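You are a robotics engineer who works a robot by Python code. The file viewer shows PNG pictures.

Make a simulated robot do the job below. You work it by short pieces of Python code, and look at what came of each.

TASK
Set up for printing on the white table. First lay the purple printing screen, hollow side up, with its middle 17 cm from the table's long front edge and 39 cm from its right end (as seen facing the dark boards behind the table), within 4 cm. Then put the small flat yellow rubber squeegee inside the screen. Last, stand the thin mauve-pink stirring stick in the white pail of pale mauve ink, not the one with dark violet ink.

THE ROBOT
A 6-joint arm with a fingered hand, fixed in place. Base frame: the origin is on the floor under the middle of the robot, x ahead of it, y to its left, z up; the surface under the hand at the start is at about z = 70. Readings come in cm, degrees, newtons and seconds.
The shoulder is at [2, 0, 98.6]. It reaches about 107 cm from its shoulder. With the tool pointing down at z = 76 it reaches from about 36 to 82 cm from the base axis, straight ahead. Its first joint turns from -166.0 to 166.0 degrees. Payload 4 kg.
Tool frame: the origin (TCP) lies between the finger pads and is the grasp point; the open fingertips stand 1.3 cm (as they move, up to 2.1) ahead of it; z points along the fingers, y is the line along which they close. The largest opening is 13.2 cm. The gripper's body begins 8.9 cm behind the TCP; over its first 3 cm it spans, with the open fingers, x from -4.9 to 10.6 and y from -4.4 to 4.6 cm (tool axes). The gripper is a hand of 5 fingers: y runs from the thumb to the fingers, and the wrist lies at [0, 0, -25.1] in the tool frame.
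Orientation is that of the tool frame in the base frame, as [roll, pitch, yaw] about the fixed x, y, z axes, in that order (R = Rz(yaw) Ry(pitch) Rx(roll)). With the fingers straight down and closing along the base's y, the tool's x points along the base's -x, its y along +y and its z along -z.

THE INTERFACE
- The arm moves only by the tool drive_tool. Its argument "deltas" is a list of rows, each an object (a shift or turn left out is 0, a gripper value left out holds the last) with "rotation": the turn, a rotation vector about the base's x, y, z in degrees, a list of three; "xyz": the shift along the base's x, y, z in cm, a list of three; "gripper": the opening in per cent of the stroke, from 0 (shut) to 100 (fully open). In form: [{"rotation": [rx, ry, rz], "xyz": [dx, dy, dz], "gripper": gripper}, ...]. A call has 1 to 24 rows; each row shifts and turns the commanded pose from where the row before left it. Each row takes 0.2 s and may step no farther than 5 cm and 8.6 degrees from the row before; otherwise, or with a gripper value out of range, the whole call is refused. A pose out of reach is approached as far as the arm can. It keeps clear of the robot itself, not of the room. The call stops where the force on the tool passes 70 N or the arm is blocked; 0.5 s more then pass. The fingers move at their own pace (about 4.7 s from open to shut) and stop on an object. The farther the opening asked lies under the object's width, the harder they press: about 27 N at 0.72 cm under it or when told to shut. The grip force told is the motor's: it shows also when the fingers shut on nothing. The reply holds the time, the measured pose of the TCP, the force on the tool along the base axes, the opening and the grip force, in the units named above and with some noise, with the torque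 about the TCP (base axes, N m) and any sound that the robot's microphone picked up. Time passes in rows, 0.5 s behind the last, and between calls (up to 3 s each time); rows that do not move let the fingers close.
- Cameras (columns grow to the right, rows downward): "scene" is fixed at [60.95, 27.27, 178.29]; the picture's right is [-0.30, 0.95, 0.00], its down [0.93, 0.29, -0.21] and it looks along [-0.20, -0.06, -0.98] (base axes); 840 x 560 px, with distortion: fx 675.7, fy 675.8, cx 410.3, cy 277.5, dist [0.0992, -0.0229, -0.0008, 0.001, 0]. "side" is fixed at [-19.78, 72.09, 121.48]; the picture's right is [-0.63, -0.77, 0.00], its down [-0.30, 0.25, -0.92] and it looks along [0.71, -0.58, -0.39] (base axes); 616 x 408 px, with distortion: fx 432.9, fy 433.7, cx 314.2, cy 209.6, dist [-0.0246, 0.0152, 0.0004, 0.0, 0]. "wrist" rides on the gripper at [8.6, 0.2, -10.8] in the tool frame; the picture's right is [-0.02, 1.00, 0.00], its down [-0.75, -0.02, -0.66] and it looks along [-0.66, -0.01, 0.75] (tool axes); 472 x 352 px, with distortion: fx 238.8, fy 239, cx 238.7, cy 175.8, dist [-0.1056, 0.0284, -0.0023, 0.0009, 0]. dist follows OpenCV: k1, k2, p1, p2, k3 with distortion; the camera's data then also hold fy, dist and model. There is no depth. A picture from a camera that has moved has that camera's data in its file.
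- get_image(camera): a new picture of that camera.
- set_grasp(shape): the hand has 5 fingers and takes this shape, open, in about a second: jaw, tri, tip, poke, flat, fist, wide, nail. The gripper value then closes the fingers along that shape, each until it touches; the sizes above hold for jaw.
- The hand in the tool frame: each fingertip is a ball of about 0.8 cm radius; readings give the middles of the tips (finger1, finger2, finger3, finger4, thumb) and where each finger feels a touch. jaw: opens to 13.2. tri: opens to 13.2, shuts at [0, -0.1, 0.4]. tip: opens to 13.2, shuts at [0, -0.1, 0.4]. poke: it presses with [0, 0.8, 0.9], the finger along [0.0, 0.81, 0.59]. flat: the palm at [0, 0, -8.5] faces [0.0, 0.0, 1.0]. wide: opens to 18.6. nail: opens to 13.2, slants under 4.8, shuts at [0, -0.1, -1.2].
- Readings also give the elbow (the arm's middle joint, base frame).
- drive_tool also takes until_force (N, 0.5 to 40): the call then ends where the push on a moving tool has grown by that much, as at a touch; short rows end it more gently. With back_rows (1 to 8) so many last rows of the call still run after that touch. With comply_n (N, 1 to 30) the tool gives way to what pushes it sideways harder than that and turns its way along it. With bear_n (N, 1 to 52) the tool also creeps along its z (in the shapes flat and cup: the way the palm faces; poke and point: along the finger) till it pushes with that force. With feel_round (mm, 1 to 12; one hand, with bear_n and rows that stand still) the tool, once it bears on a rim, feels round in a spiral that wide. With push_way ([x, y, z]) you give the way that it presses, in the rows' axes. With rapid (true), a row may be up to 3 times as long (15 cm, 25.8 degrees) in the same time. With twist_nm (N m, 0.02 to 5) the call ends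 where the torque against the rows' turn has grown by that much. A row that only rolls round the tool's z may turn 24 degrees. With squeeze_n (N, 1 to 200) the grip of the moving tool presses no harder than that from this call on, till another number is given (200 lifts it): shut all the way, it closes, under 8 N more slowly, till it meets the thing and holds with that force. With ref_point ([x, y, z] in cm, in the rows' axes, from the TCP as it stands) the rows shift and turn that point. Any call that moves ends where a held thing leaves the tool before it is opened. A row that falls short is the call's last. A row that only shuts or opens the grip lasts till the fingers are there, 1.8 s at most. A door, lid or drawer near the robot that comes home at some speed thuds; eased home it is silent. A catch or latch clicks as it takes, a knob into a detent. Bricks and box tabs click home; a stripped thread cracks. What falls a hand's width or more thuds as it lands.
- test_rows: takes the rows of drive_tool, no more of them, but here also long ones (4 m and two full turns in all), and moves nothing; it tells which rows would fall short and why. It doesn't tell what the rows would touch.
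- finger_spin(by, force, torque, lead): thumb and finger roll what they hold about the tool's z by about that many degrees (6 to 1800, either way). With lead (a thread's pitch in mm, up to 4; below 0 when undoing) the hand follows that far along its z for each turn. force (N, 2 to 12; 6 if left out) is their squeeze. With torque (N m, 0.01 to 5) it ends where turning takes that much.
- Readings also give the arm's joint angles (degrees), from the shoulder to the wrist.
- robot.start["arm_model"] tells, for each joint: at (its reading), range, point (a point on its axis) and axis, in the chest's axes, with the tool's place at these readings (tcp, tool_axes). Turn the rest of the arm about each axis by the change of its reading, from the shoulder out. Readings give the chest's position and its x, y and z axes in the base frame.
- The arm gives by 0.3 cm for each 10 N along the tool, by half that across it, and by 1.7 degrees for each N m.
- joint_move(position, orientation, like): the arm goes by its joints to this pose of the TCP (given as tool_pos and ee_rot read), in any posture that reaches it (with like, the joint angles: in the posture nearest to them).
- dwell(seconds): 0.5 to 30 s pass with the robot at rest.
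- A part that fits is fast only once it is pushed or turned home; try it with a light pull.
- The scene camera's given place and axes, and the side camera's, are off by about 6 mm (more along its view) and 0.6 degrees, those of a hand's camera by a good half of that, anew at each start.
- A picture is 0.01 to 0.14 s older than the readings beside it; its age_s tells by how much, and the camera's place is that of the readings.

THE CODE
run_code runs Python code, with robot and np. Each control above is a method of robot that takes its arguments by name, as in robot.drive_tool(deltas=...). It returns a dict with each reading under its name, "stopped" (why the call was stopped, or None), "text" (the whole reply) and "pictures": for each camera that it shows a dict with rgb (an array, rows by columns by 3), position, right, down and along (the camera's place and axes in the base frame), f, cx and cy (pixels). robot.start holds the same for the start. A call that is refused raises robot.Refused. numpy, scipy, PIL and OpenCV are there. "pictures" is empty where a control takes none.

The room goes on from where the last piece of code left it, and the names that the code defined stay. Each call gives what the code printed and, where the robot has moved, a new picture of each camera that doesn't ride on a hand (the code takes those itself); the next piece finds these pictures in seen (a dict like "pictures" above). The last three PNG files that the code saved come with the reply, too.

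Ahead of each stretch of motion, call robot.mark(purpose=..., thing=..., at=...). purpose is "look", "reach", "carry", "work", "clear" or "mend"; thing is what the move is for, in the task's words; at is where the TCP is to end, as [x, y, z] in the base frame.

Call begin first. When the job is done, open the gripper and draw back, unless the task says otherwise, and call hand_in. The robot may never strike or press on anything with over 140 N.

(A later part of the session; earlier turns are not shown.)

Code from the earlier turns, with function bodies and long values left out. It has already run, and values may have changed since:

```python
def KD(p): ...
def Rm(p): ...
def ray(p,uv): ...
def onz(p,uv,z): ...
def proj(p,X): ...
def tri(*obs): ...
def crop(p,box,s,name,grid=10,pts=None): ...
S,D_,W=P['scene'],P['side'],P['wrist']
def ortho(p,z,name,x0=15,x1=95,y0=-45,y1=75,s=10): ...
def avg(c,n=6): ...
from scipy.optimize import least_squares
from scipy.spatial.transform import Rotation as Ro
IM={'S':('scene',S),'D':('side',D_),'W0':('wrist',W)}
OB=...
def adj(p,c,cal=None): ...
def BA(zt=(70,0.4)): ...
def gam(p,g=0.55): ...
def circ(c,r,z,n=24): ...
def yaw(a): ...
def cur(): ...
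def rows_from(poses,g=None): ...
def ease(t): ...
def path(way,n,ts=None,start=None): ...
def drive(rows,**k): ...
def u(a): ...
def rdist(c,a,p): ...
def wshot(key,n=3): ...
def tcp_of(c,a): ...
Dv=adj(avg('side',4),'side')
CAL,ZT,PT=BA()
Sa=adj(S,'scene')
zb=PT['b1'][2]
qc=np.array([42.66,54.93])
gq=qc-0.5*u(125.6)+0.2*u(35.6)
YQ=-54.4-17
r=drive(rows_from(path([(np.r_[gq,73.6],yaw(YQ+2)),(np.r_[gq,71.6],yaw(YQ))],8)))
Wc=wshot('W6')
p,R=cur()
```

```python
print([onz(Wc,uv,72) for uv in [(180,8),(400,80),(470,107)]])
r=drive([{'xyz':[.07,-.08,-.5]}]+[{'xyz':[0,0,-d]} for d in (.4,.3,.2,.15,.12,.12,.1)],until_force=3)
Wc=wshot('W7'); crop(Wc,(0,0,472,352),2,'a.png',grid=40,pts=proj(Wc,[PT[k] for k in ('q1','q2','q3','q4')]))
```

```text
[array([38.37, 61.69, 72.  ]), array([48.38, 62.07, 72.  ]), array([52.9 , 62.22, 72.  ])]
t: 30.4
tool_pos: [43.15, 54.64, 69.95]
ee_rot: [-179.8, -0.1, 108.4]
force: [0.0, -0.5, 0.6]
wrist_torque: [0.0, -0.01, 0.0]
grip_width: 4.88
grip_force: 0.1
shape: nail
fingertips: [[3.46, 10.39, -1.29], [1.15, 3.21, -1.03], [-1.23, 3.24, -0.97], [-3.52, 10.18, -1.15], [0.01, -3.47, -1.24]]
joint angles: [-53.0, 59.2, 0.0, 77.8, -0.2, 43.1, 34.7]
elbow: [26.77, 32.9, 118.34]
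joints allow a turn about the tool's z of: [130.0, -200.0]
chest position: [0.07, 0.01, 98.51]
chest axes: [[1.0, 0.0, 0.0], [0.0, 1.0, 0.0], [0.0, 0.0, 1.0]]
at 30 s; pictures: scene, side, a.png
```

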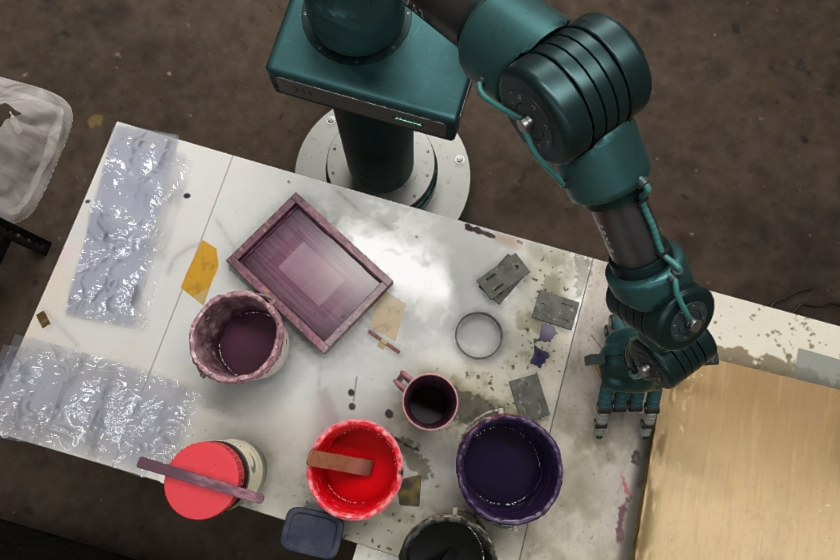

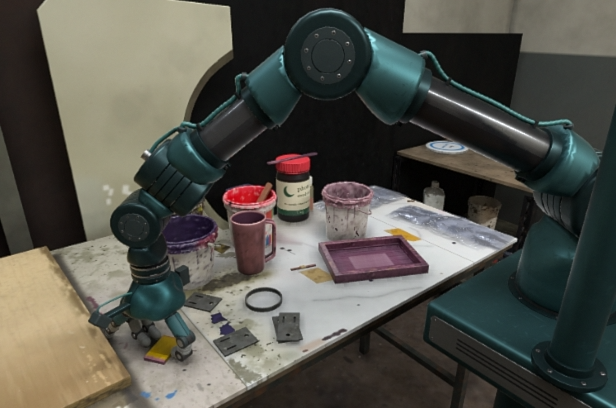

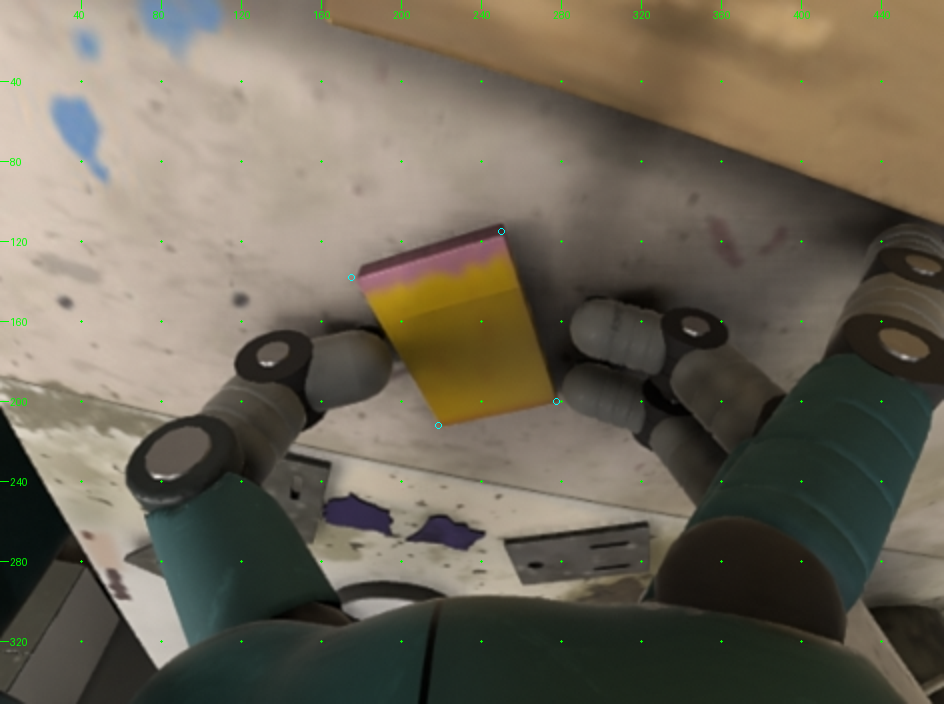

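```python
r=drive([{},{},{}],bear_n=3)
```

```text
t: 31.4
tool_pos: [43.11, 54.59, 69.74]
ee_rot: [-179.9, -0.1, 108.4]
force: [-1.0, -0.6, 3.8]
mean force: [-0.06, -0.59, 2.88]
wrist_torque: [0.06, -0.06, -0.03]
grip_width: 4.85
grip_force: 0.0
shape: nail
fingertips: [[3.46, 10.39, -1.29], [1.2, 3.15, -1.15], [-1.21, 3.2, -1.04], [-3.52, 10.31, -1.18], [0.01, -3.47, -1.24]]
touch: [-, [1.14, 2.74, -0.19], [-1.2, 2.81, -0.21], -, [-0.22, -2.85, -0.2]]
joint angles: [-53.0, 59.2, 0.0, 77.9, -0.1, 42.9, 34.7]
elbow: [27.02, 32.95, 118.31]
joints allow a turn about the tool's z of: [130.0, -200.0]
chest position: [0.07, 0.01, 98.51]
chest axes: [[1.0, 0.0, 0.0], [0.0, 1.0, 0.0001], [0.0, -0.0001, 1.0]]
at 31 s; pictures: scene, side
```

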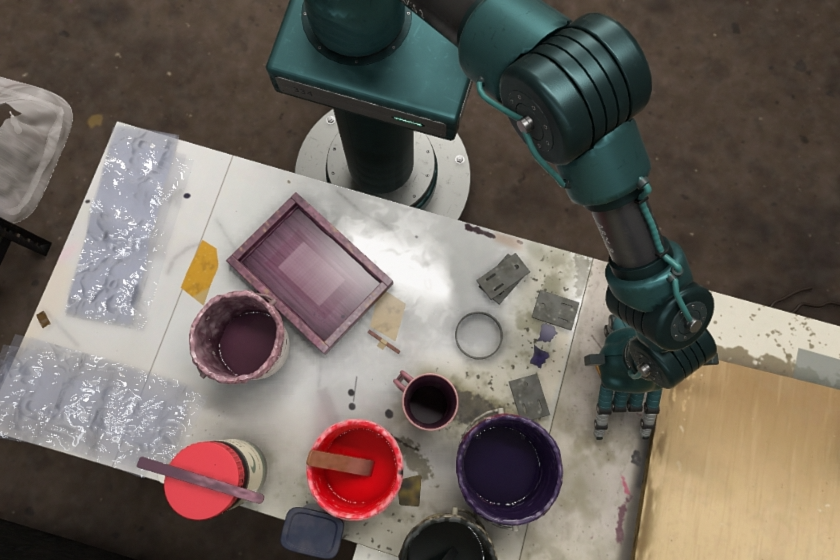

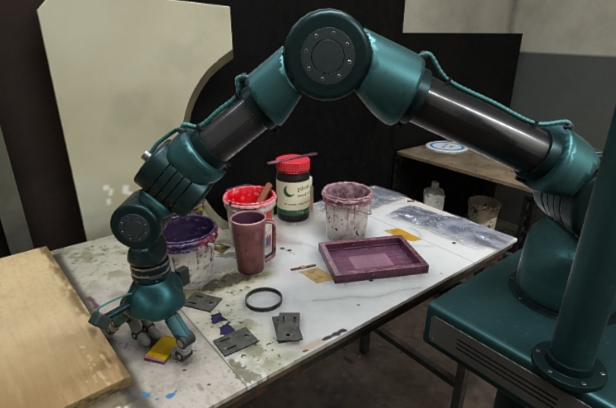

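```python
r=drive([{'gripper':0},{},{}],bear_n=3,squeeze_n=5)
Wc=wshot('W8'); crop(Wc,(0,0,472,352),2,'a.png',grid=40)
```

```text
t: 33.4
tool_pos: [43.23, 54.7, 69.82]
ee_rot: [179.5, -0.1, 108.4]
force: [1.6, 0.5, 4.6]
mean force: [1.04, 0.33, 3.4]
wrist_torque: [0.12, -0.38, 0.0]
grip_width: 3.53
grip_force: 4.6
shape: nail
fingertips: [[3.43, 9.69, -0.67], [1.17, 2.16, -1.09], [-1.18, 2.8, -1.15], [-3.44, 9.64, -0.81], [0.0, -2.98, -1.33]]
touch: [[3.45, 9.66, -0.1], [1.04, 1.58, -0.94], [-1.28, 2.25, -1.01], [-3.54, 9.62, -0.09], [0.32, -2.35, -0.73]]
joint angles: [-53.1, 59.1, 0.0, 78.1, 0.3, 42.4, 34.6]
elbow: [26.6, 32.78, 118.22]
joints allow a turn about the tool's z of: [130.0, -200.0]
chest position: [0.07, 0.01, 98.51]
chest axes: [[1.0, 0.0, 0.0], [0.0, 1.0, 0.0], [0.0, 0.0, 1.0]]
at 33 s; pictures: scene, side, a.png
```

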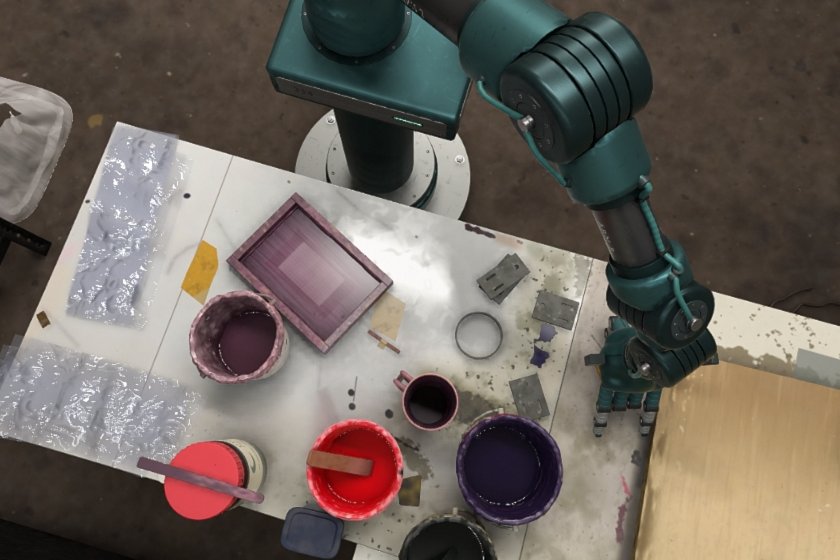

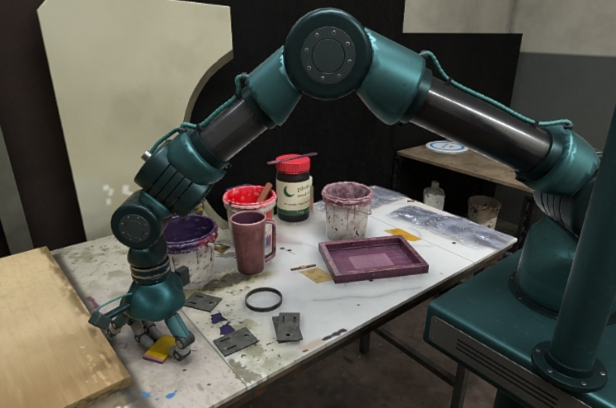

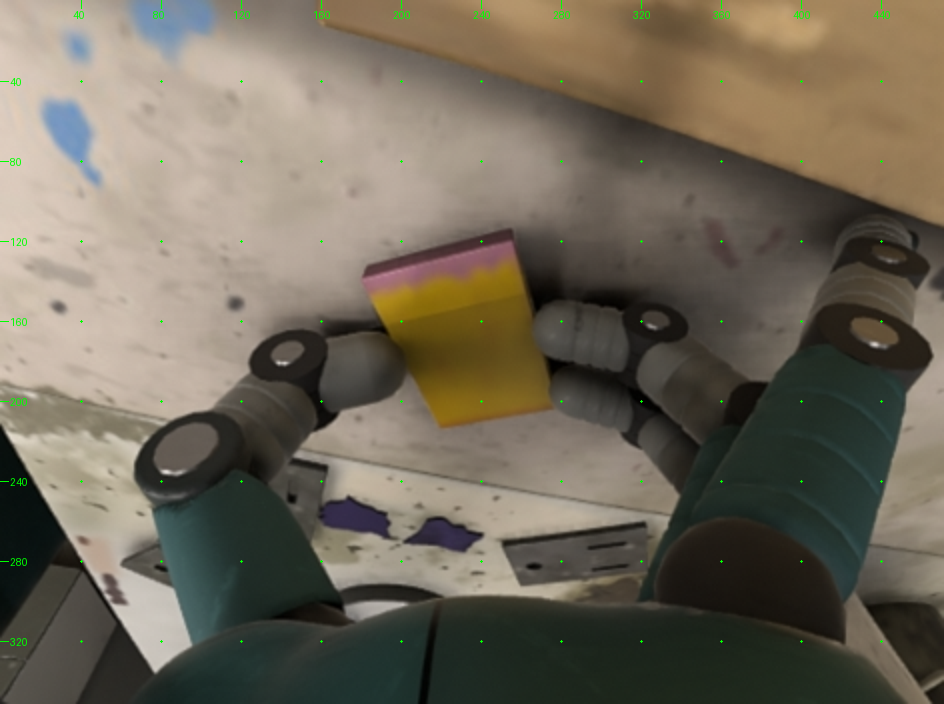

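```python
robot.mark(purpose='carry',thing='yellow rubber squeegee',at=[41.5,2.0,70.3])
r=drive([{'xyz':[0,-.05,.5]},{'xyz':[0,-.1,.8]},{'xyz':[0,-.1,.8]},{'xyz':[0,-.1,.8]},{'xyz':[0,-.2,.8]}])
Wc=wshot('W9'); crop(Wc,(0,0,472,352),2,'a.png',grid=40)
Dv=adj(avg('side',4),'side'); crop(gam(Dv,0.8),(80,260,215,380),7,'b.png')
```

```text
t: 34.8
tool_pos: [43.2, 54.12, 73.42]
ee_rot: [-179.8, -0.1, 108.3]
force: [0.3, -0.4, -0.2]
wrist_torque: [0.0, 0.02, 0.02]
grip_width: 3.52
grip_force: 5.5
shape: nail
fingertips: [[3.57, 8.39, 0.05], [1.2, 2.14, -1.14], [-1.18, 2.8, -1.15], [-3.53, 8.48, -0.03], [0.0, -2.98, -1.33]]
touch: [-, [1.0, 1.59, -0.96], [-1.28, 2.15, -1.0], -, [0.33, -2.33, -0.77]]
joint angles: [-52.6, 55.7, 0.0, 79.2, -0.2, 45.3, 34.4]
elbow: [26.43, 31.57, 120.91]
joints allow a turn about the tool's z of: [130.0, -200.0]
chest position: [0.07, 0.01, 98.51]
chest axes: [[1.0, 0.0, 0.0], [0.0, 1.0, 0.0], [0.0, 0.0, 1.0]]
at 35 s; pictures: scene, side, a.png, b.png
```

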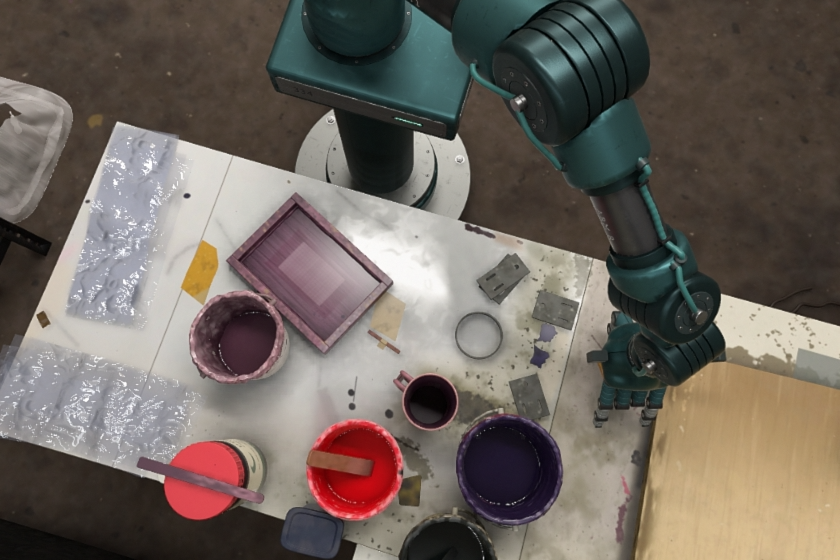

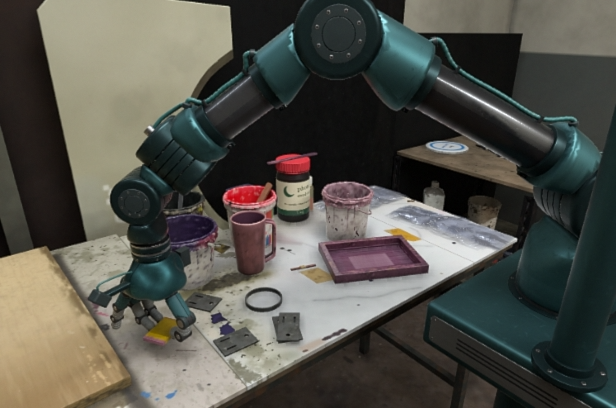

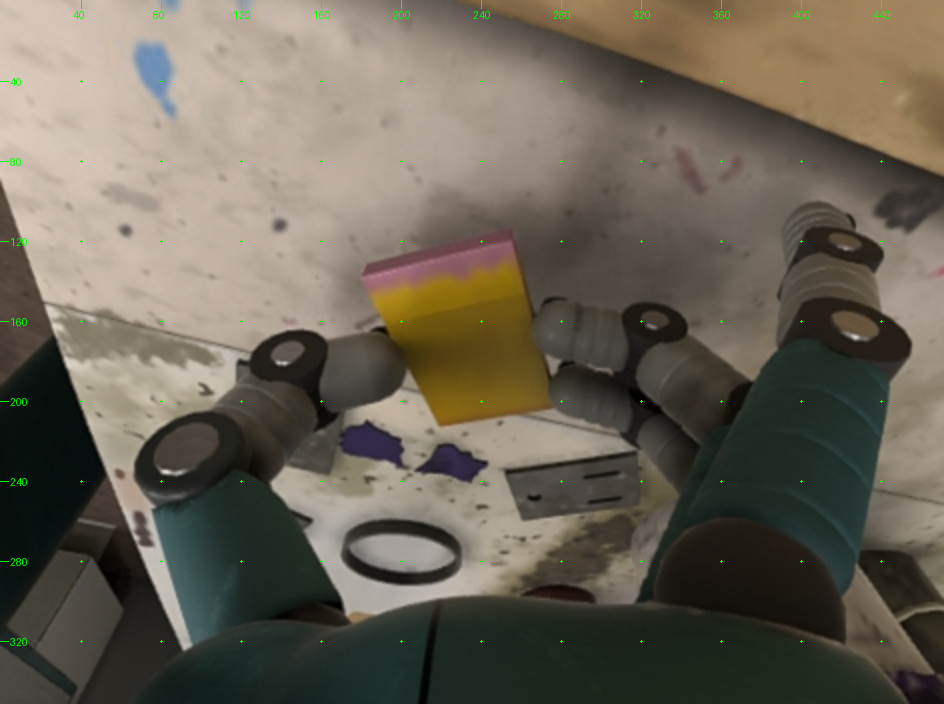

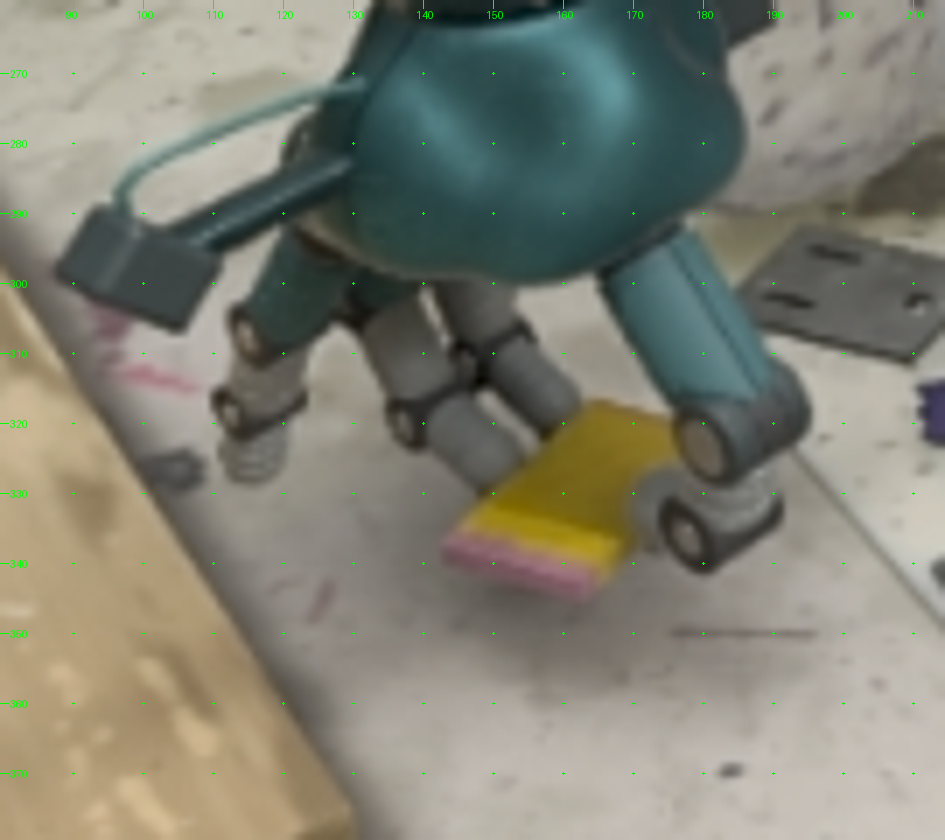

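```python
def tool_ray(pic,r,uv):
    o,d=ray(pic,uv); R=Ro.from_euler('xyz',r['ee_rot'],degrees=True); return R.inv().apply(o-r['tool_pos']),R.inv().apply(d)
for uv in [(143,175),(92,223)]:
    o,d=tool_ray(Wc,r,uv); print('thumb joint',o+d*(1.15-o[0])/d[0])
Sv=adj(avg('scene',3),'scene')
cs=np.array([onz(Sv,uv,72.2) for uv in [(225.5,260),(296,193.5),(393,282),(324,352)]]); print(cs.mean(0))
RP=yaw(-26.3)*Ro.from_euler('x',-5,degrees=True); print('outer finger dz',RP.apply([0,8.4,0]))
gs=np.array([40.86,3.3])
robot.mark(purpose='carry',thing='yellow rubber squeegee',at=[40.86,3.3,70.3])
rows=rows_from(path([([40,30,78],yaw(-48)*Ro.from_euler('x',-2.5,degrees=True)),(np.r_[gs+[0,1.2],75.6],RP),(np.r_[gs,73.6],RP)],20))
print(max(np.linalg.norm(x['xyz']) for x in rows))
r=drive(rows)
Wc=wshot('W10'); crop(Wc,(0,0,472,352),2,'a.png',grid=40)
```

```text
thumb joint [ 1.15 -5.   -2.01]
thumb joint [ 1.15 -6.32 -5.06]
[42.58  4.66 72.2 ]
outer finger dz [3.71 7.5  0.73]
4.095410296508517
t: 39.2
tool_pos: [40.79, 3.26, 73.51]
ee_rot: [174.7, 0.1, 153.9]
force: [-0.5, -0.7, -0.3]
wrist_torque: [0.0, 0.0, -0.03]
grip_width: 3.49
grip_force: 4.8
shape: nail
fingertips: [[3.48, 8.24, 0.05], [1.2, 2.14, -1.14], [-1.18, 2.8, -1.15], [-3.45, 8.28, 0.16], [0.0, -2.98, -1.33]]
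touch: [-, [1.0, 1.51, -1.01], [-1.23, 2.2, -0.96], -, [0.29, -2.29, -0.73]]
joint angles: [-0.8, 35.0, 0.0, 138.1, -4.7, 4.4, -62.6]
elbow: [31.41, 0.37, 133.42]
joints allow a turn about the tool's z of: [230.0, -110.0]
chest position: [0.07, 0.01, 98.51]
chest axes: [[1.0, 0.0, 0.0], [0.0, 1.0, 0.0], [0.0, 0.0, 1.0]]
at 39 s; pictures: scene, side, a.png
```

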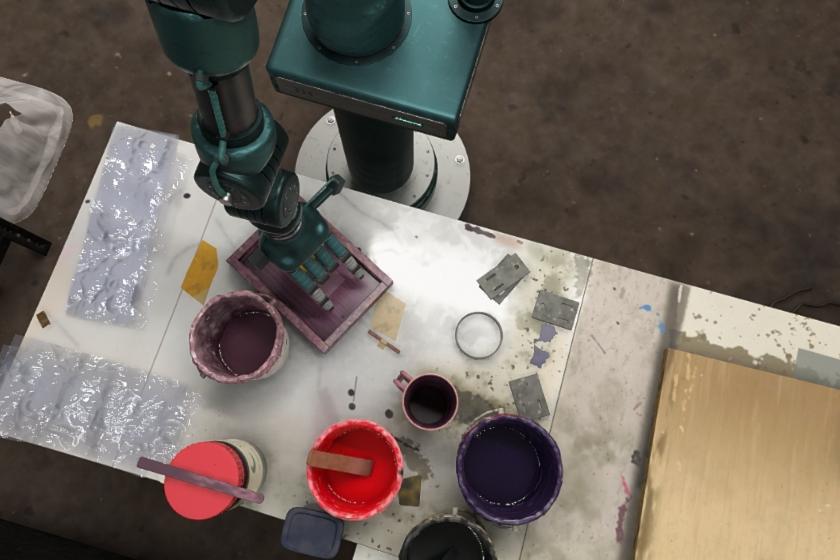

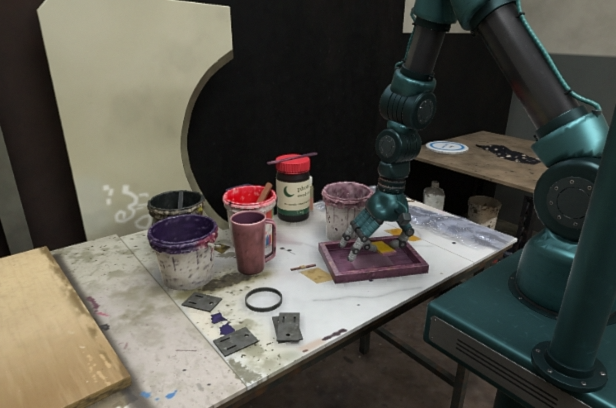

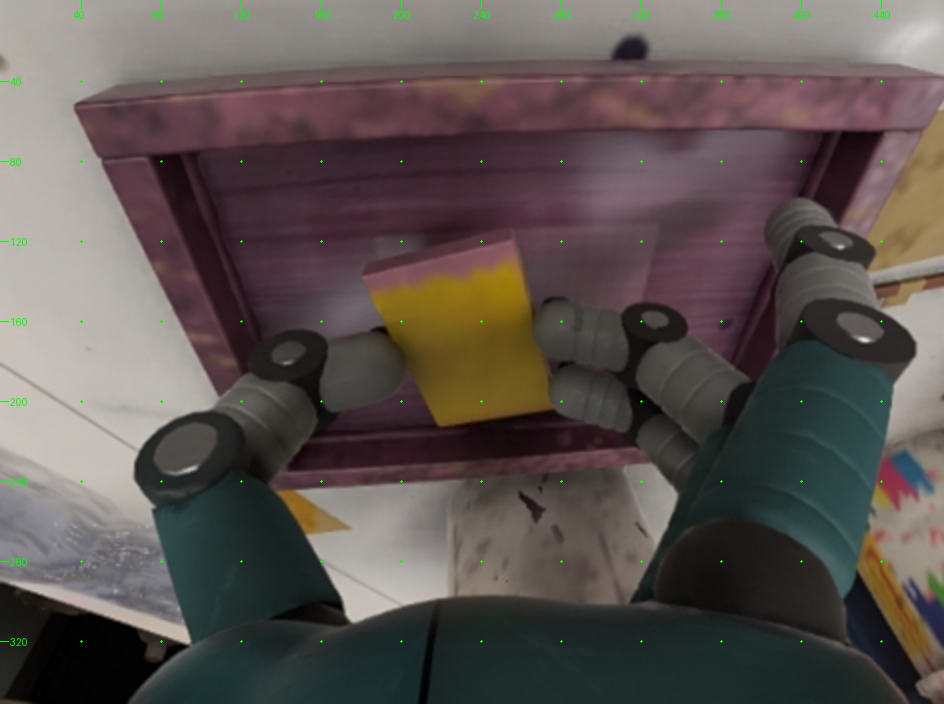

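```python
p,R=cur()
for uv in [(72,78),(442,65),(140,238),(320,224)]:
    X=onz(Wc,uv,72.15)[:2]-p[:2]; print('inner rail: along',round(X@u(63.7),2),'across',round(X@u(153.7),2))
r=drive([{'xyz':[0,0,-d]} for d in (.5,.5,.5,.5,.4,.35,.25,.2,.15,.12,.1,.1)],until_force=2)
Wc=wshot('W11'); crop(Wc,(0,0,472,352),2,'a.png',grid=40)
```

```text
inner rail: along -8.19 across 5.52
inner rail: along 11.47 across 5.48
inner rail: along -8.63 across -8.08
inner rail: along 7.24 across -8.08
t: 41.8
tool_pos: [40.87, 3.16, 70.29]
ee_rot: [174.6, 0.2, 153.9]
force: [0.7, 0.3, 1.2]
wrist_torque: [0.07, -0.06, 0.01]
grip_width: 3.49
grip_force: 5.0
shape: nail
fingertips: [[3.48, 8.24, 0.05], [1.2, 2.14, -1.14], [-1.18, 2.8, -1.15], [-3.45, 8.28, 0.16], [0.0, -2.98, -1.33]]
touch: [[3.56, 8.24, 0.75], [1.08, 1.52, -0.96], [-1.3, 2.17, -1.0], [-3.53, 8.23, 0.97], [0.36, -2.3, -0.7]]
joint angles: [-0.7, 39.9, 0.0, 137.9, -4.7, -0.5, -63.0]
elbow: [34.27, 0.3, 131.06]
joints allow a turn about the tool's z of: [230.0, -110.0]
chest position: [0.07, 0.01, 98.51]
chest axes: [[1.0, 0.0, 0.0], [0.0, 1.0, 0.0], [0.0, 0.0, 1.0]]
stopped in row 10: the force on the tool changed by as much as was asked; the commanded pose now lies on the row's line, as far along as the tool got
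at 42 s; pictures: scene, side, a.png
```

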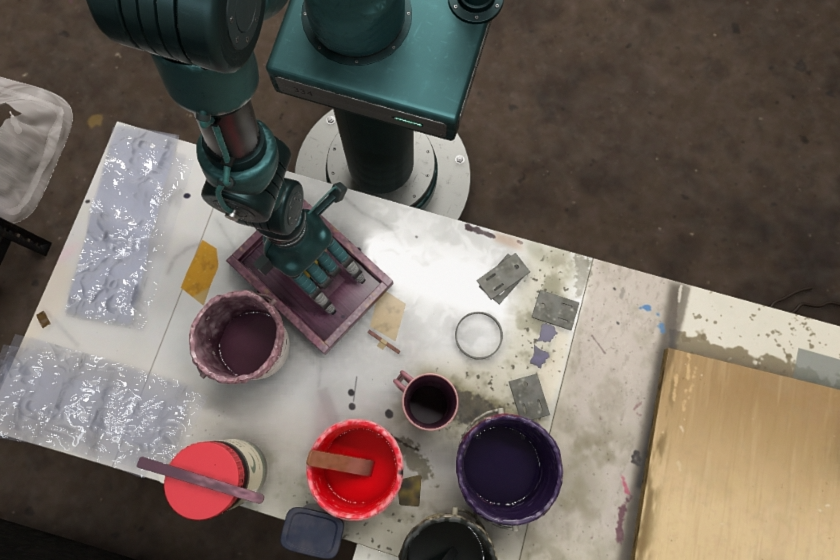

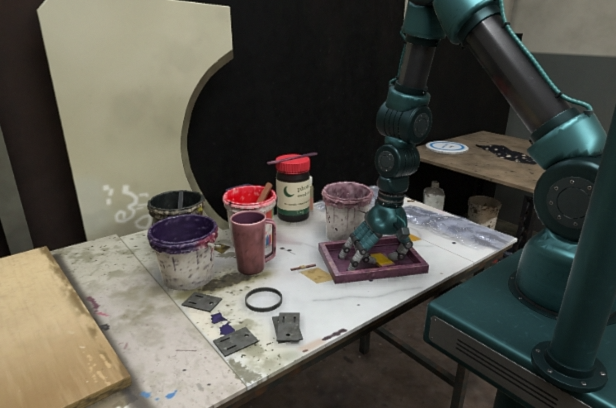

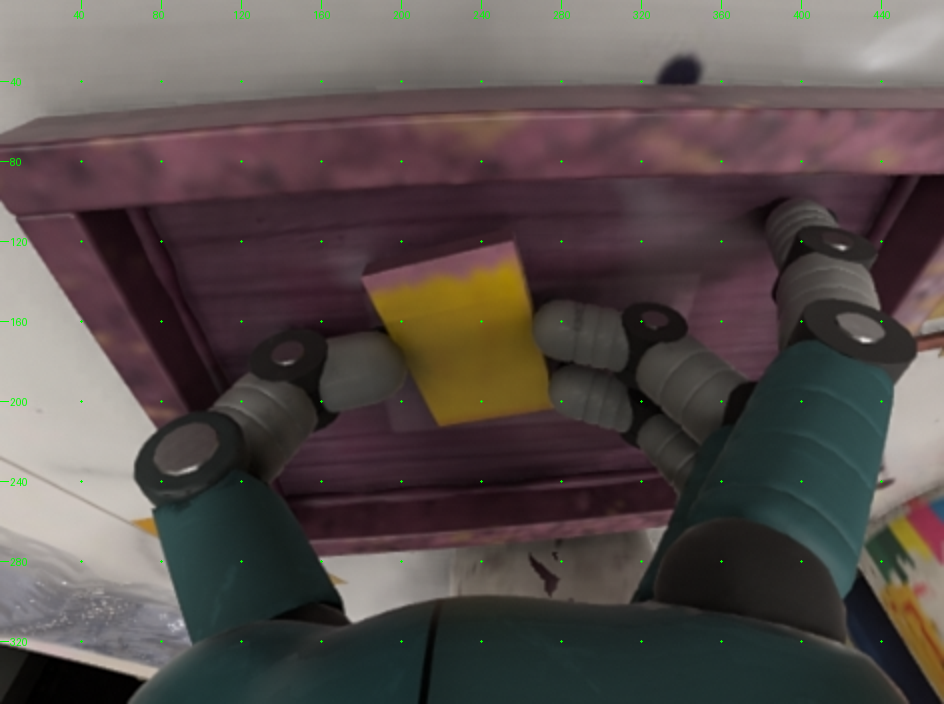

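```python
robot.mark(purpose='clear',thing='yellow rubber squeegee',at=[41.3,3.7,83])
p,R=cur()
rows=[{'gripper':36},{},{'xyz':[0,0,.1]}]
p1=p+[0,0,.1]
rows+=rows_from(path([(p1+[0,0,4],R),([41.3,3.7,83],yaw(-30))],8,start=(p1,R)))
r=drive(rows)
Wc=wshot('W12'); crop(Wc,(0,0,472,352),2,'a.png',grid=40)
```

```text
t: 45.2
tool_pos: [41.12, 3.83, 82.9]
ee_rot: [180.0, 0.2, 149.9]
force: [0.2, 0.8, -0.3]
wrist_torque: [-0.01, -0.01, -0.02]
grip_width: 4.88
grip_force: 0.0
shape: nail
fingertips: [[3.56, 10.44, -1.2], [1.23, 3.2, -1.07], [-1.22, 3.16, -1.06], [-3.51, 10.29, -1.24], [-0.05, -3.3, -1.28]]
joint angles: [-5.8, 22.4, 0.0, 133.5, 0.2, 24.0, -54.2]
elbow: [23.0, 1.88, 139.0]
joints allow a turn about the tool's z of: [220.0, -110.0]
chest position: [0.07, 0.01, 98.51]
chest axes: [[1.0, 0.0, 0.0], [0.0, 1.0, 0.0], [0.0, 0.0, 1.0]]
at 45 s; pictures: scene, side, a.png
```

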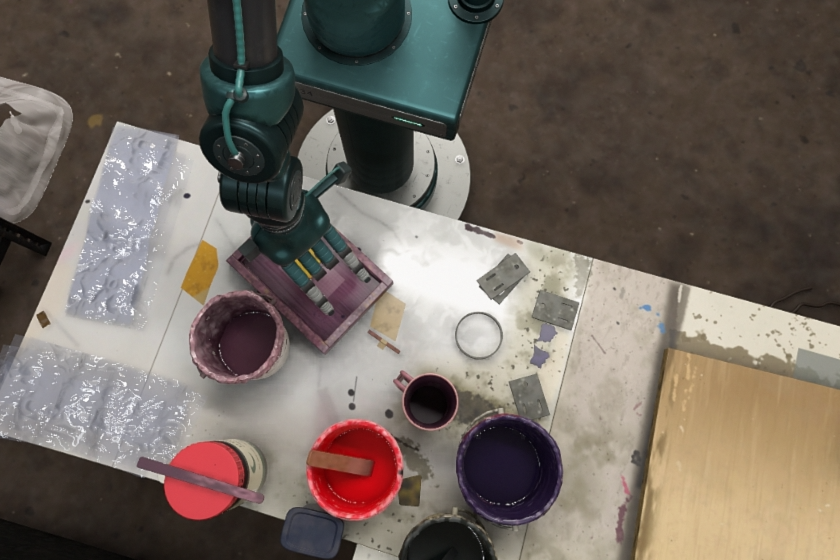

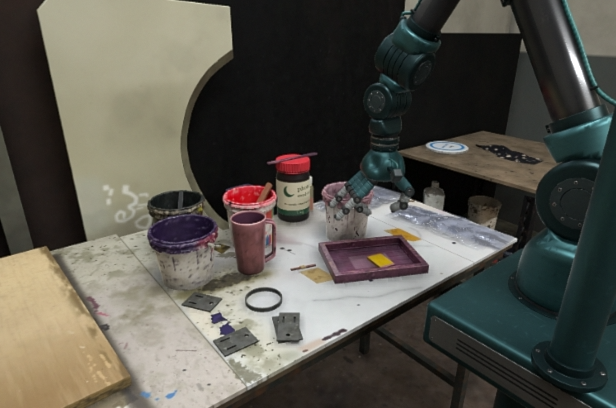

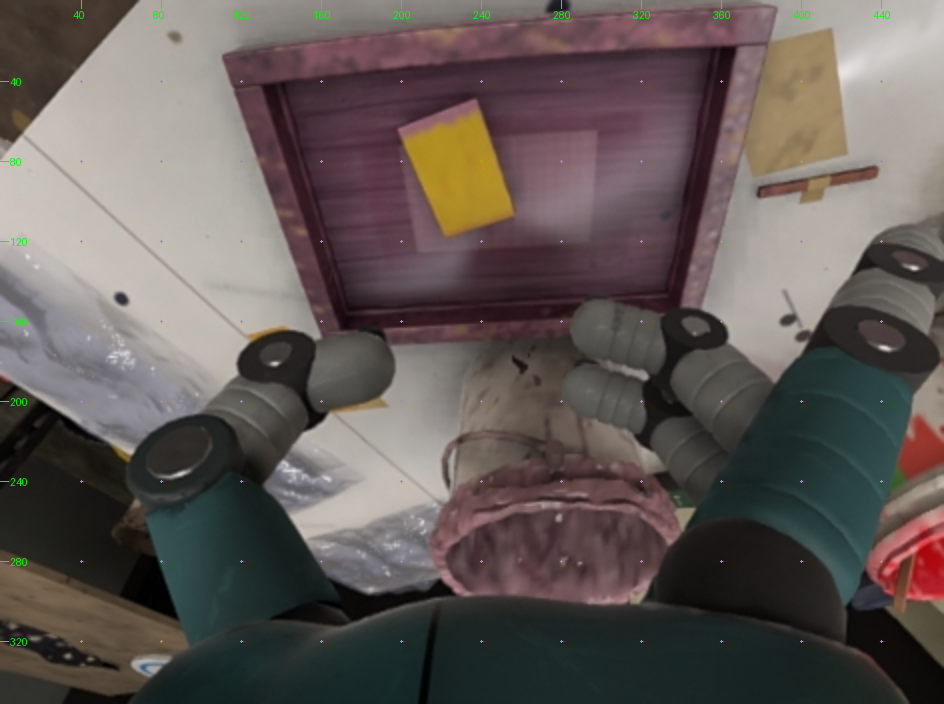

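```python
AM=robot.start['arm_model']; CH=np.array([0.0,0.0,98.51])
def FK(qd):
    R=np.eye(3); t=np.zeros(3); pts=[]
    for i in range(7):
        a=np.array(AM['axis'][i]); c=np.array(AM['point'][i]); pts.append(R@c+t+CH)
        if np.linalg.norm(a)<.5: continue
        Ri=Ro.from_rotvec(a/np.linalg.norm(a)*np.radians(qd[i]-AM['at'][i])).as_matrix()
        t=t+R@(c-Ri@c); R=R@Ri
    return R@np.array(AM['tcp'])+t+CH,Ro.from_matrix(R@np.array(AM['tool_axes']).T),np.array(pts)
def IK(p,R,q0):
    def f(x):
        a,b,_=FK(np.insert(x,2,0)); return np.r_[a-p,30*(b*R.inv()).as_rotvec()]
    o=least_squares(f,np.delete(np.array(q0,float),2)); return np.insert(o.x,2,0),np.abs(o.fun).max()
print(FK(r['joint angles'])[0],r['tool_pos'])
# pail from the close picture
C=np.r_[circ((56.35,-.1),6.6,82.4),circ((56.35,-.1),5.8,82.6),circ((56.35,-.1),5.2,70)]
crop(Wc,(200,160,360,310),6,'a.png',pts=proj(Wc,C))
Sa=adj(S,'scene'); crop(Sa,(180,280,300,392),8,'b.png',pts=proj(Sa,np.r_[C[:48],circ((56.35,-.1),5.2,74.5)]))
PC=np.array([56.35,-.1])
def seg(a,b,r,n=5): return [np.r_[np.array(a)+(np.array(b)-a)*t,r] for t in np.linspace(0,1,n)]
H=[]
for x in (1.2,-1.2): H+=seg((x,1.3,-1.1),(x,3.3,-2.2),.9)+seg((x,3.3,-2.2),(x,5,-4.9),1.05)+seg((x,5,-4.9),(x,3,-9.5),1.15)
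for x in (3.5,-3.5):
    H+=seg((x,7.6,.4),(x,6.6,-4.8),1.0)+seg((x,6.6,-4.8),(x,3,-9.5),1.15)+seg((x,10.4,-1.2),(x,7.5,-5.6),1.0)+seg((x,7.5,-5.6),(x,3,-9.5),1.15)
H+=seg((0,-1.7,-1.3),(0,-4,-2),1.15)+seg((0,-4,-2),(0,-5.8,-5),1.3)+seg((0,-5.8,-5),(0,-3,-9.5),1.4)
for y in (-2.5,0,2.5): H+=seg((-3,y,-10.8),(3,y,-10.8),2.1)
H+=seg((-6.2,0,-10.5),(-6.2,0,-13),1.0)+seg((0,0,-15),(0,0,-25),3.8)
H=np.array(H)
def clear(p,R):
    X=p+R.apply(H[:,:3]); rr=np.hypot(*(X[:,:2]-PC).T); z=X[:,2]
    d=np.where(z>82.3,np.hypot(rr-6.2,z-82.3),abs(rr-6.2))-0.45-H[:,3]
    return d.min(),H[d.argmin()]
def rel(az,lean,ld,L=14.8,rr=5.3):
    # stick leans by lean toward azimuth ld, passing the rim at radius rr; tool z heads toward az
    xt=np.r_[np.sin(np.radians(lean))*u(ld),np.cos(np.radians(lean))]
    zt=np.r_[u(az),0]; zt=zt-xt*(zt@xt); zt/=np.linalg.norm(zt)
    R=Ro.from_matrix(np.c_[xt,np.cross(zt,xt),zt])
    foot=np.r_[PC+(rr-12.3*np.tan(np.radians(lean)))*u(ld),70.4]
    return foot+L*xt+0.45*zt,R,foot
for az in (90,60):
  for lean in (15,22,28):
    for dl in (0,30,60,90,120,150,180,-30,-60,-90):
        p_,R_,ft=rel(az,lean,az+dl); c,h=clear(p_,R_); qq,e=IK(p_,R_,[25,40,0,110,60,-80,0])
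        print(az,lean,dl,'clear',round(c,2),h,'q',qq.round(0),round(e,2))
```

```text
[41.18  3.87 82.91] [41.12, 3.83, 82.9]
90 15 0 clear -1.33 [ -6.2    0.   -11.12   1.  ] q [ 27.  63.   0.  95. -85.  30.  17.] 0.0
90 15 30 clear -1.34 [-3.5   7.35 -0.9   1.  ] q [ 30.  62.   0. 102. -84.  30.   3.] 0.0
90 15 60 clear -0.62 [-3.5   3.   -9.5   1.15] q [ 33.  65.   0. 103. -89.  32.  -4.] 0.0
90 15 90 clear -1.03 [-3.5   4.8  -7.15  1.15] q [ 36.  71.   0.  96. -99.  35.   0.] 0.0
90 15 120 clear -1.2 [-3.5   6.85 -3.5   1.  ] q [ 37.  79.   0.  84. 249.  33.  13.] 0.0
90 15 150 clear -1.22 [-3.5  7.6  0.4  1. ] q [ 36.  85.   0.  69. 239.  26.  30.] 0.0
90 15 180 clear -0.28 [-1.2  1.3 -1.1  0.9] q [ 35.  90.   0.  56. 236.  18.  45.] 0.0
90 15 -30 clear -1.06 [ -6.2   0.  -10.5   1. ] q [ 26.  68.   0.  82. -92.  30.  35.] 0.0
90 15 -60 clear -0.3 [-1.2  1.3 -1.1  0.9] q [ 27.  75.   0.  68. 258.  27.  50.] 0.0
90 15 -90 clear -0.26 [-1.2  1.3 -1.1  0.9] q [ 29.  82.   0.  57. 250.  22.  60.] 0.0
90 22 0 clear -1.29 [ -6.2    0.   -11.12   1.  ] q [ 26.  59.   0.  97. -78.  31.  15.] 0.0
90 22 30 clear -1.21 [-3.5   7.35 -0.9   1.  ] q [ 29.  58.   0. 106. -77.  28.  -4.] 0.0
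90 22 60 clear -0.28 [-3.5   3.   -9.5   1.15] q [ 33.  63.   0. 106. -84.  31. -13.] 0.0
90 22 90 clear -0.97 [-3.5   4.8  -7.15  1.15] q [ 36.  72.   0.  96. -98.  35.  -7.] 0.0
90 22 120 clear -1.05 [-3.5   6.85 -3.5   1.  ] q [ 36.  82.   0.  79. 244.  32.  11.] 0.0
90 22 150 clear -1.05 [-3.5  7.6  0.4  1. ] q [ 35.  91.   0.  59. 233.  21.  31.] 0.0
90 22 180 clear -0.88 [-1.2  1.3 -1.1  0.9] q [ 34.  95.   0.  49. 232.  11.  47.] 0.0
90 22 -30 clear -0.78 [ -6.2   0.  -10.5   1. ] q [ 25.  66.   0.  82. -88.  34.  38.] 0.0
90 22 -60 clear -0.94 [-1.2  1.3 -1.1  0.9] q [ 27.  75.   0.  66. 259.  30.  58.] 0.0
90 22 -90 clear -0.84 [-1.2  1.3 -1.1  0.9] q [ 29.  83.   0.  56. 250.  22.  67.] 0.0
90 28 0 clear -1.18 [-3.5   6.6  -4.8   1.15] q [ 25.  56.   0.  99. -71.  32.  13.] 0.0
90 28 30 clear -1.13 [-3.5   7.35 -0.9   1.  ] q [ 29.  55.   0. 110. -71.  26. -10.] 0.0
90 28 60 clear -0.67 [ 0.   -1.7  -1.3   1.15] q [ 34.  62.   0. 108. -81.  29. -21.] 0.0
90 28 90 clear -1.0 [-3.5   4.8  -7.15  1.15] q [ 36.  73.   0.  95. -98.  35. -13.] 0.0
90 28 120 clear -0.98 [-3.5   6.85 -3.5   1.  ] q [ 35.  85.   0.  73. 240.  31.   9.] 0.0
90 28 150 clear -1.22 [-1.2   3.3  -2.2   1.05] q [ 33.  97.   0.  48. 227.  15.  33.] 0.0
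90 28 180 clear -1.32 [-1.2   1.8  -1.38  0.9 ] q [ 33. 100.   0.  41. 228.   5.  49.] 0.0
90 28 -30 clear -1.29 [-1.2   2.8  -1.93  0.9 ] q [ 24.  65.   0.  81. -85.  38.  42.] 0.0
90 28 -60 clear -1.17 [-1.2  1.3 -1.1  0.9] q [  12.   73.    0.   69.   89. -201.  242.] 0.0
90 28 -90 clear -1.22 [-1.2  1.3 -1.1  0.9] q [ 29.  84.   0.  56. 250.  22.  72.] 0.0
60 15 0 clear -1.33 [ -6.2    0.   -11.12   1.  ] q [ 29.  57.   0. 117. -75.   0.   6.] 0.0
60 15 30 clear -1.34 [-3.5   7.35 -0.9   1.  ] q [   9.   62.    0.  124.  101. -156.  171.] 0.0
60 15 60 clear -0.62 [-3.5   3.   -9.5   1.15] q [  11.   64.    0.  128.   93. -158.  157.] 0.0
60 15 90 clear -1.03 [-3.5   4.8  -7.15  1.15] q [  15.   67.    0.  127.   86. -165.  150.] 0.0
60 15 120 clear -1.2 [-3.5   6.85 -3.5   1.  ] q [  19.   70.    0.  122.   81. -173.  154.] 0.0
60 15 150 clear -1.22 [-3.5  7.6  0.4  1. ] q [  22.   72.    0.  116.   76. -176.  163.] 0.0
60 15 180 clear -0.28 [-1.2  1.3 -1.1  0.9] q [ 43.  78.   0. 108. 256.  14.  -3.] 0.0
60 15 -30 clear -1.06 [ -6.2   0.  -10.5   1. ] q [ 30.  60.   0. 109. -78.   4.  18.] 0.0
60 15 -60 clear -0.3 [-1.2  1.3 -1.1  0.9] q [ 33.  64.   0. 104. -84.   6.  24.] 0.0
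60 15 -90 clear -0.26 [-1.2  1.3 -1.1  0.9] q [ 18. 129.   0. 288. 100. 174. -42.] 0.0
60 22 0 clear -1.29 [ -6.2    0.   -11.12   1.  ] q [ 27.  53.   0. 118. -68.   1.  10.] 0.0
60 22 30 clear -1.21 [-3.5   7.35 -0.9   1.  ] q [   8.   61.    0.  126.  107. -153.  170.] 0.0
60 22 60 clear -0.28 [-3.5   3.   -9.5   1.15] q [  10.   63.    0.  130.   95. -155.  150.] 0.0
60 22 90 clear -0.97 [-3.5   4.8  -7.15  1.15] q [  15.   68.    0.  127.   86. -165.  143.] 0.0
60 22 120 clear -1.05 [-3.5   6.85 -3.5   1.  ] q [  19.   72.    0.  120.   79. -175.  148.] 0.0
60 22 150 clear -1.05 [-3.5  7.6  0.4  1. ] q [  22.   75.    0.  113.   71. -178.  160.] 0.0
60 22 180 clear -0.88 [-1.2  1.3 -1.1  0.9] q [ 42.  84.   0. 104. 249.  14.  -3.] 0.0
60 22 -30 clear -0.78 [ -6.2   0.  -10.5   1. ] q [ 29.  57.   0. 108. -73.   7.  25.] 0.0
60 22 -60 clear -0.94 [-1.2  1.3 -1.1  0.9] q [ 33.  64.   0. 102. 278.   9.  33.] 0.0
60 22 -90 clear -0.84 [-1.2  1.3 -1.1  0.9] q [ 37.  70.   0. 101. 269.   6.  31.] 0.0
60 28 0 clear -1.18 [-3.5   6.6  -4.8   1.15] q [ 26.  50.   0. 118. -62.   2.  13.] 0.0
60 28 30 clear -1.13 [-3.5   7.35 -0.9   1.  ] q [   7.   60.    0.  128.  112. -149.  168.] 0.0
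60 28 60 clear -0.67 [ 0.   -1.7  -1.3   1.15] q [ 33.  60.   0. 132. -78.  -5. -36.] 0.0
60 28 90 clear -1.0 [-3.5   4.8  -7.15  1.15] q [  15.   68.    0.  126.   86. -165.  137.] 0.0
60 28 120 clear -0.98 [-3.5   6.85 -3.5   1.  ] q [  19.   73.    0.  116.   77. -177.  144.] 0.0
60 28 150 clear -1.22 [-1.2   3.3  -2.2   1.05] q [ 21.  77.   0. 109. 427. 180. 158.] 0.0
60 28 180 clear -1.32 [-1.2   1.8  -1.38  0.9 ] q [ 40.  88.   0.  99. 243.  12.  -2.] 0.0
60 28 -30 clear -1.29 [-1.2   2.8  -1.93  0.9 ] q [ 28.  56.   0. 107. -69.  11.  31.] 0.0
60 28 -60 clear -1.17 [-1.2  1.3 -1.1  0.9] q [ 32.  63.   0. 101. 280.  11.  39.] 0.0
60 28 -90 clear -1.22 [-1.2  1.3 -1.1  0.9] q [ 37.  71.   0. 101. 269.   6.  36.] 0.0
at 45 s; pictures: a.png, b.png
```

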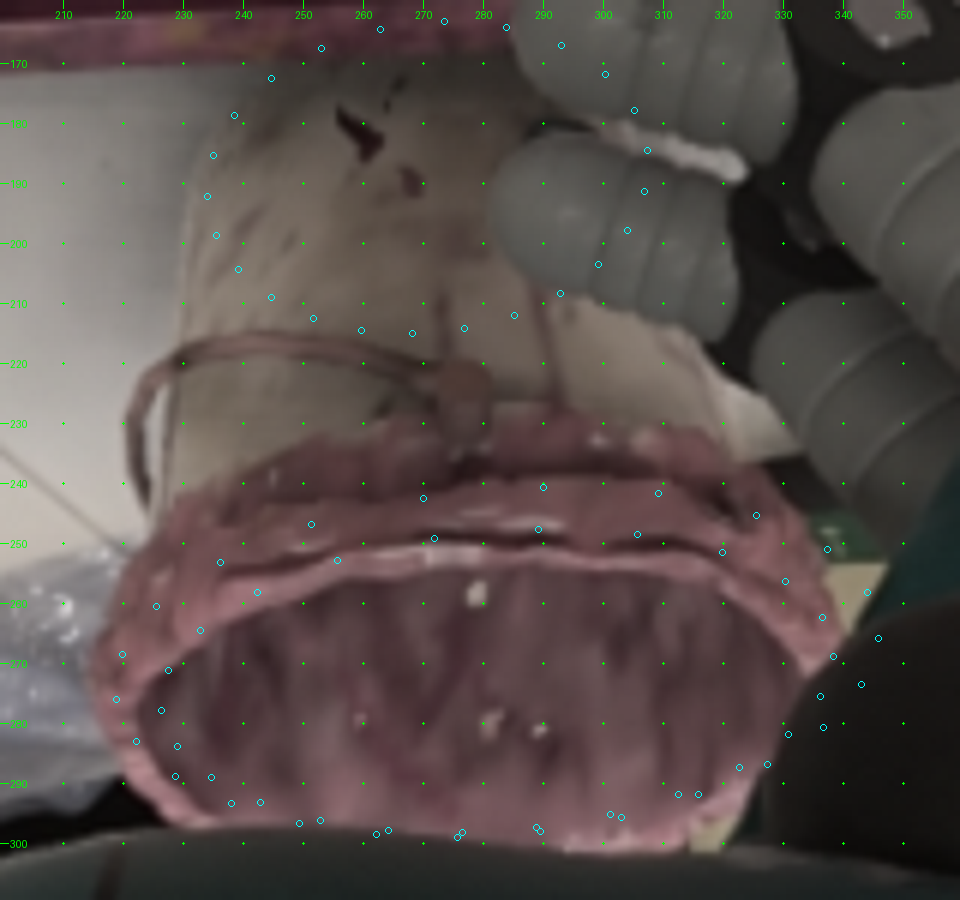

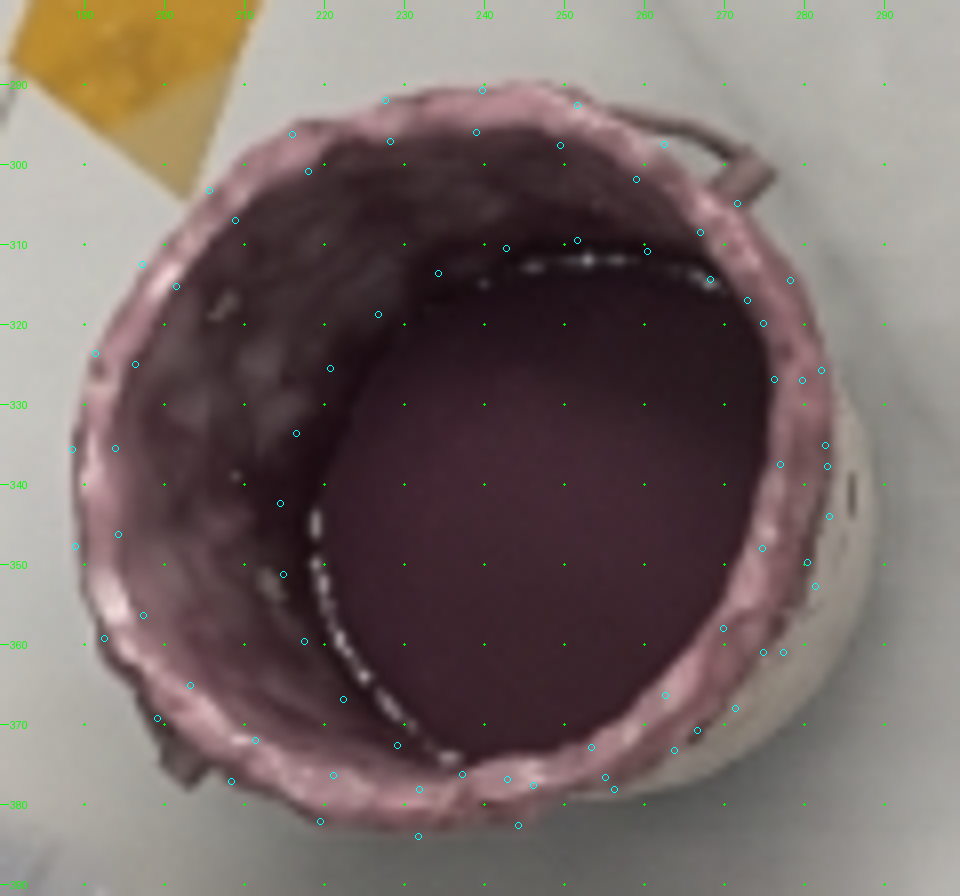

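```python
robot.mark(purpose='reach',thing='mauve-pink stirring stick',at=[74.9,9.6,87.5])
rows=rows_from(path([([46,5.5,89.5],yaw(-42)),([62,8.3,94],yaw(-74)),([74.9,9.6,91.5],yaw(-90))],17),g=20)
print(max(np.linalg.norm(x['rotation']) for x in rows),max(np.linalg.norm(x['xyz']) for x in rows))
t=robot.test_rows(deltas=rows)['text']; print(t)
if t.startswith('every'):
    r=drive(rows)
    Wc=wshot('W13',5); crop(Wc,(0,0,472,352),3,'a.png',grid=20,pts=proj(Wc,np.r_[[PT['k1'],PT['k2']],circ(PT['lid'],5.1,87.7)]))
```

```text
5.763094025616673 3.172892018972377
every row is in reach
fingertips at the last pose, as now bent (base frame): [[85.3, 13.1, 92.8], [78.2, 10.8, 92.7], [78.2, 8.4, 92.7], [85.3, 6.1, 92.7], [71.6, 9.6, 92.9]]
t: 49.1
tool_pos: [74.9, 9.71, 91.49]
ee_rot: [-179.7, -0.6, 90.3]
force: [1.1, -1.2, -0.1]
wrist_torque: [0.03, 0.04, 0.01]
grip_width: 2.66
grip_force: 0.1
shape: nail
fingertips: [[3.49, 9.99, -1.0], [1.17, 2.07, -1.11], [-1.15, 2.09, -1.06], [-3.56, 10.17, -1.24], [-0.08, -2.28, -1.28]]
joint angles: [-7.1, 52.1, 0.0, 55.1, -1.8, 73.1, 8.5]
elbow: [40.19, 4.66, 123.4]
joints allow a turn about the tool's z of: [160.0, -180.0]
chest position: [0.07, 0.01, 98.51]
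chest axes: [[1.0, 0.0, 0.0], [0.0, 1.0, 0.0], [0.0, 0.0, 1.0]]
at 49 s; pictures: scene, side, a.png
```

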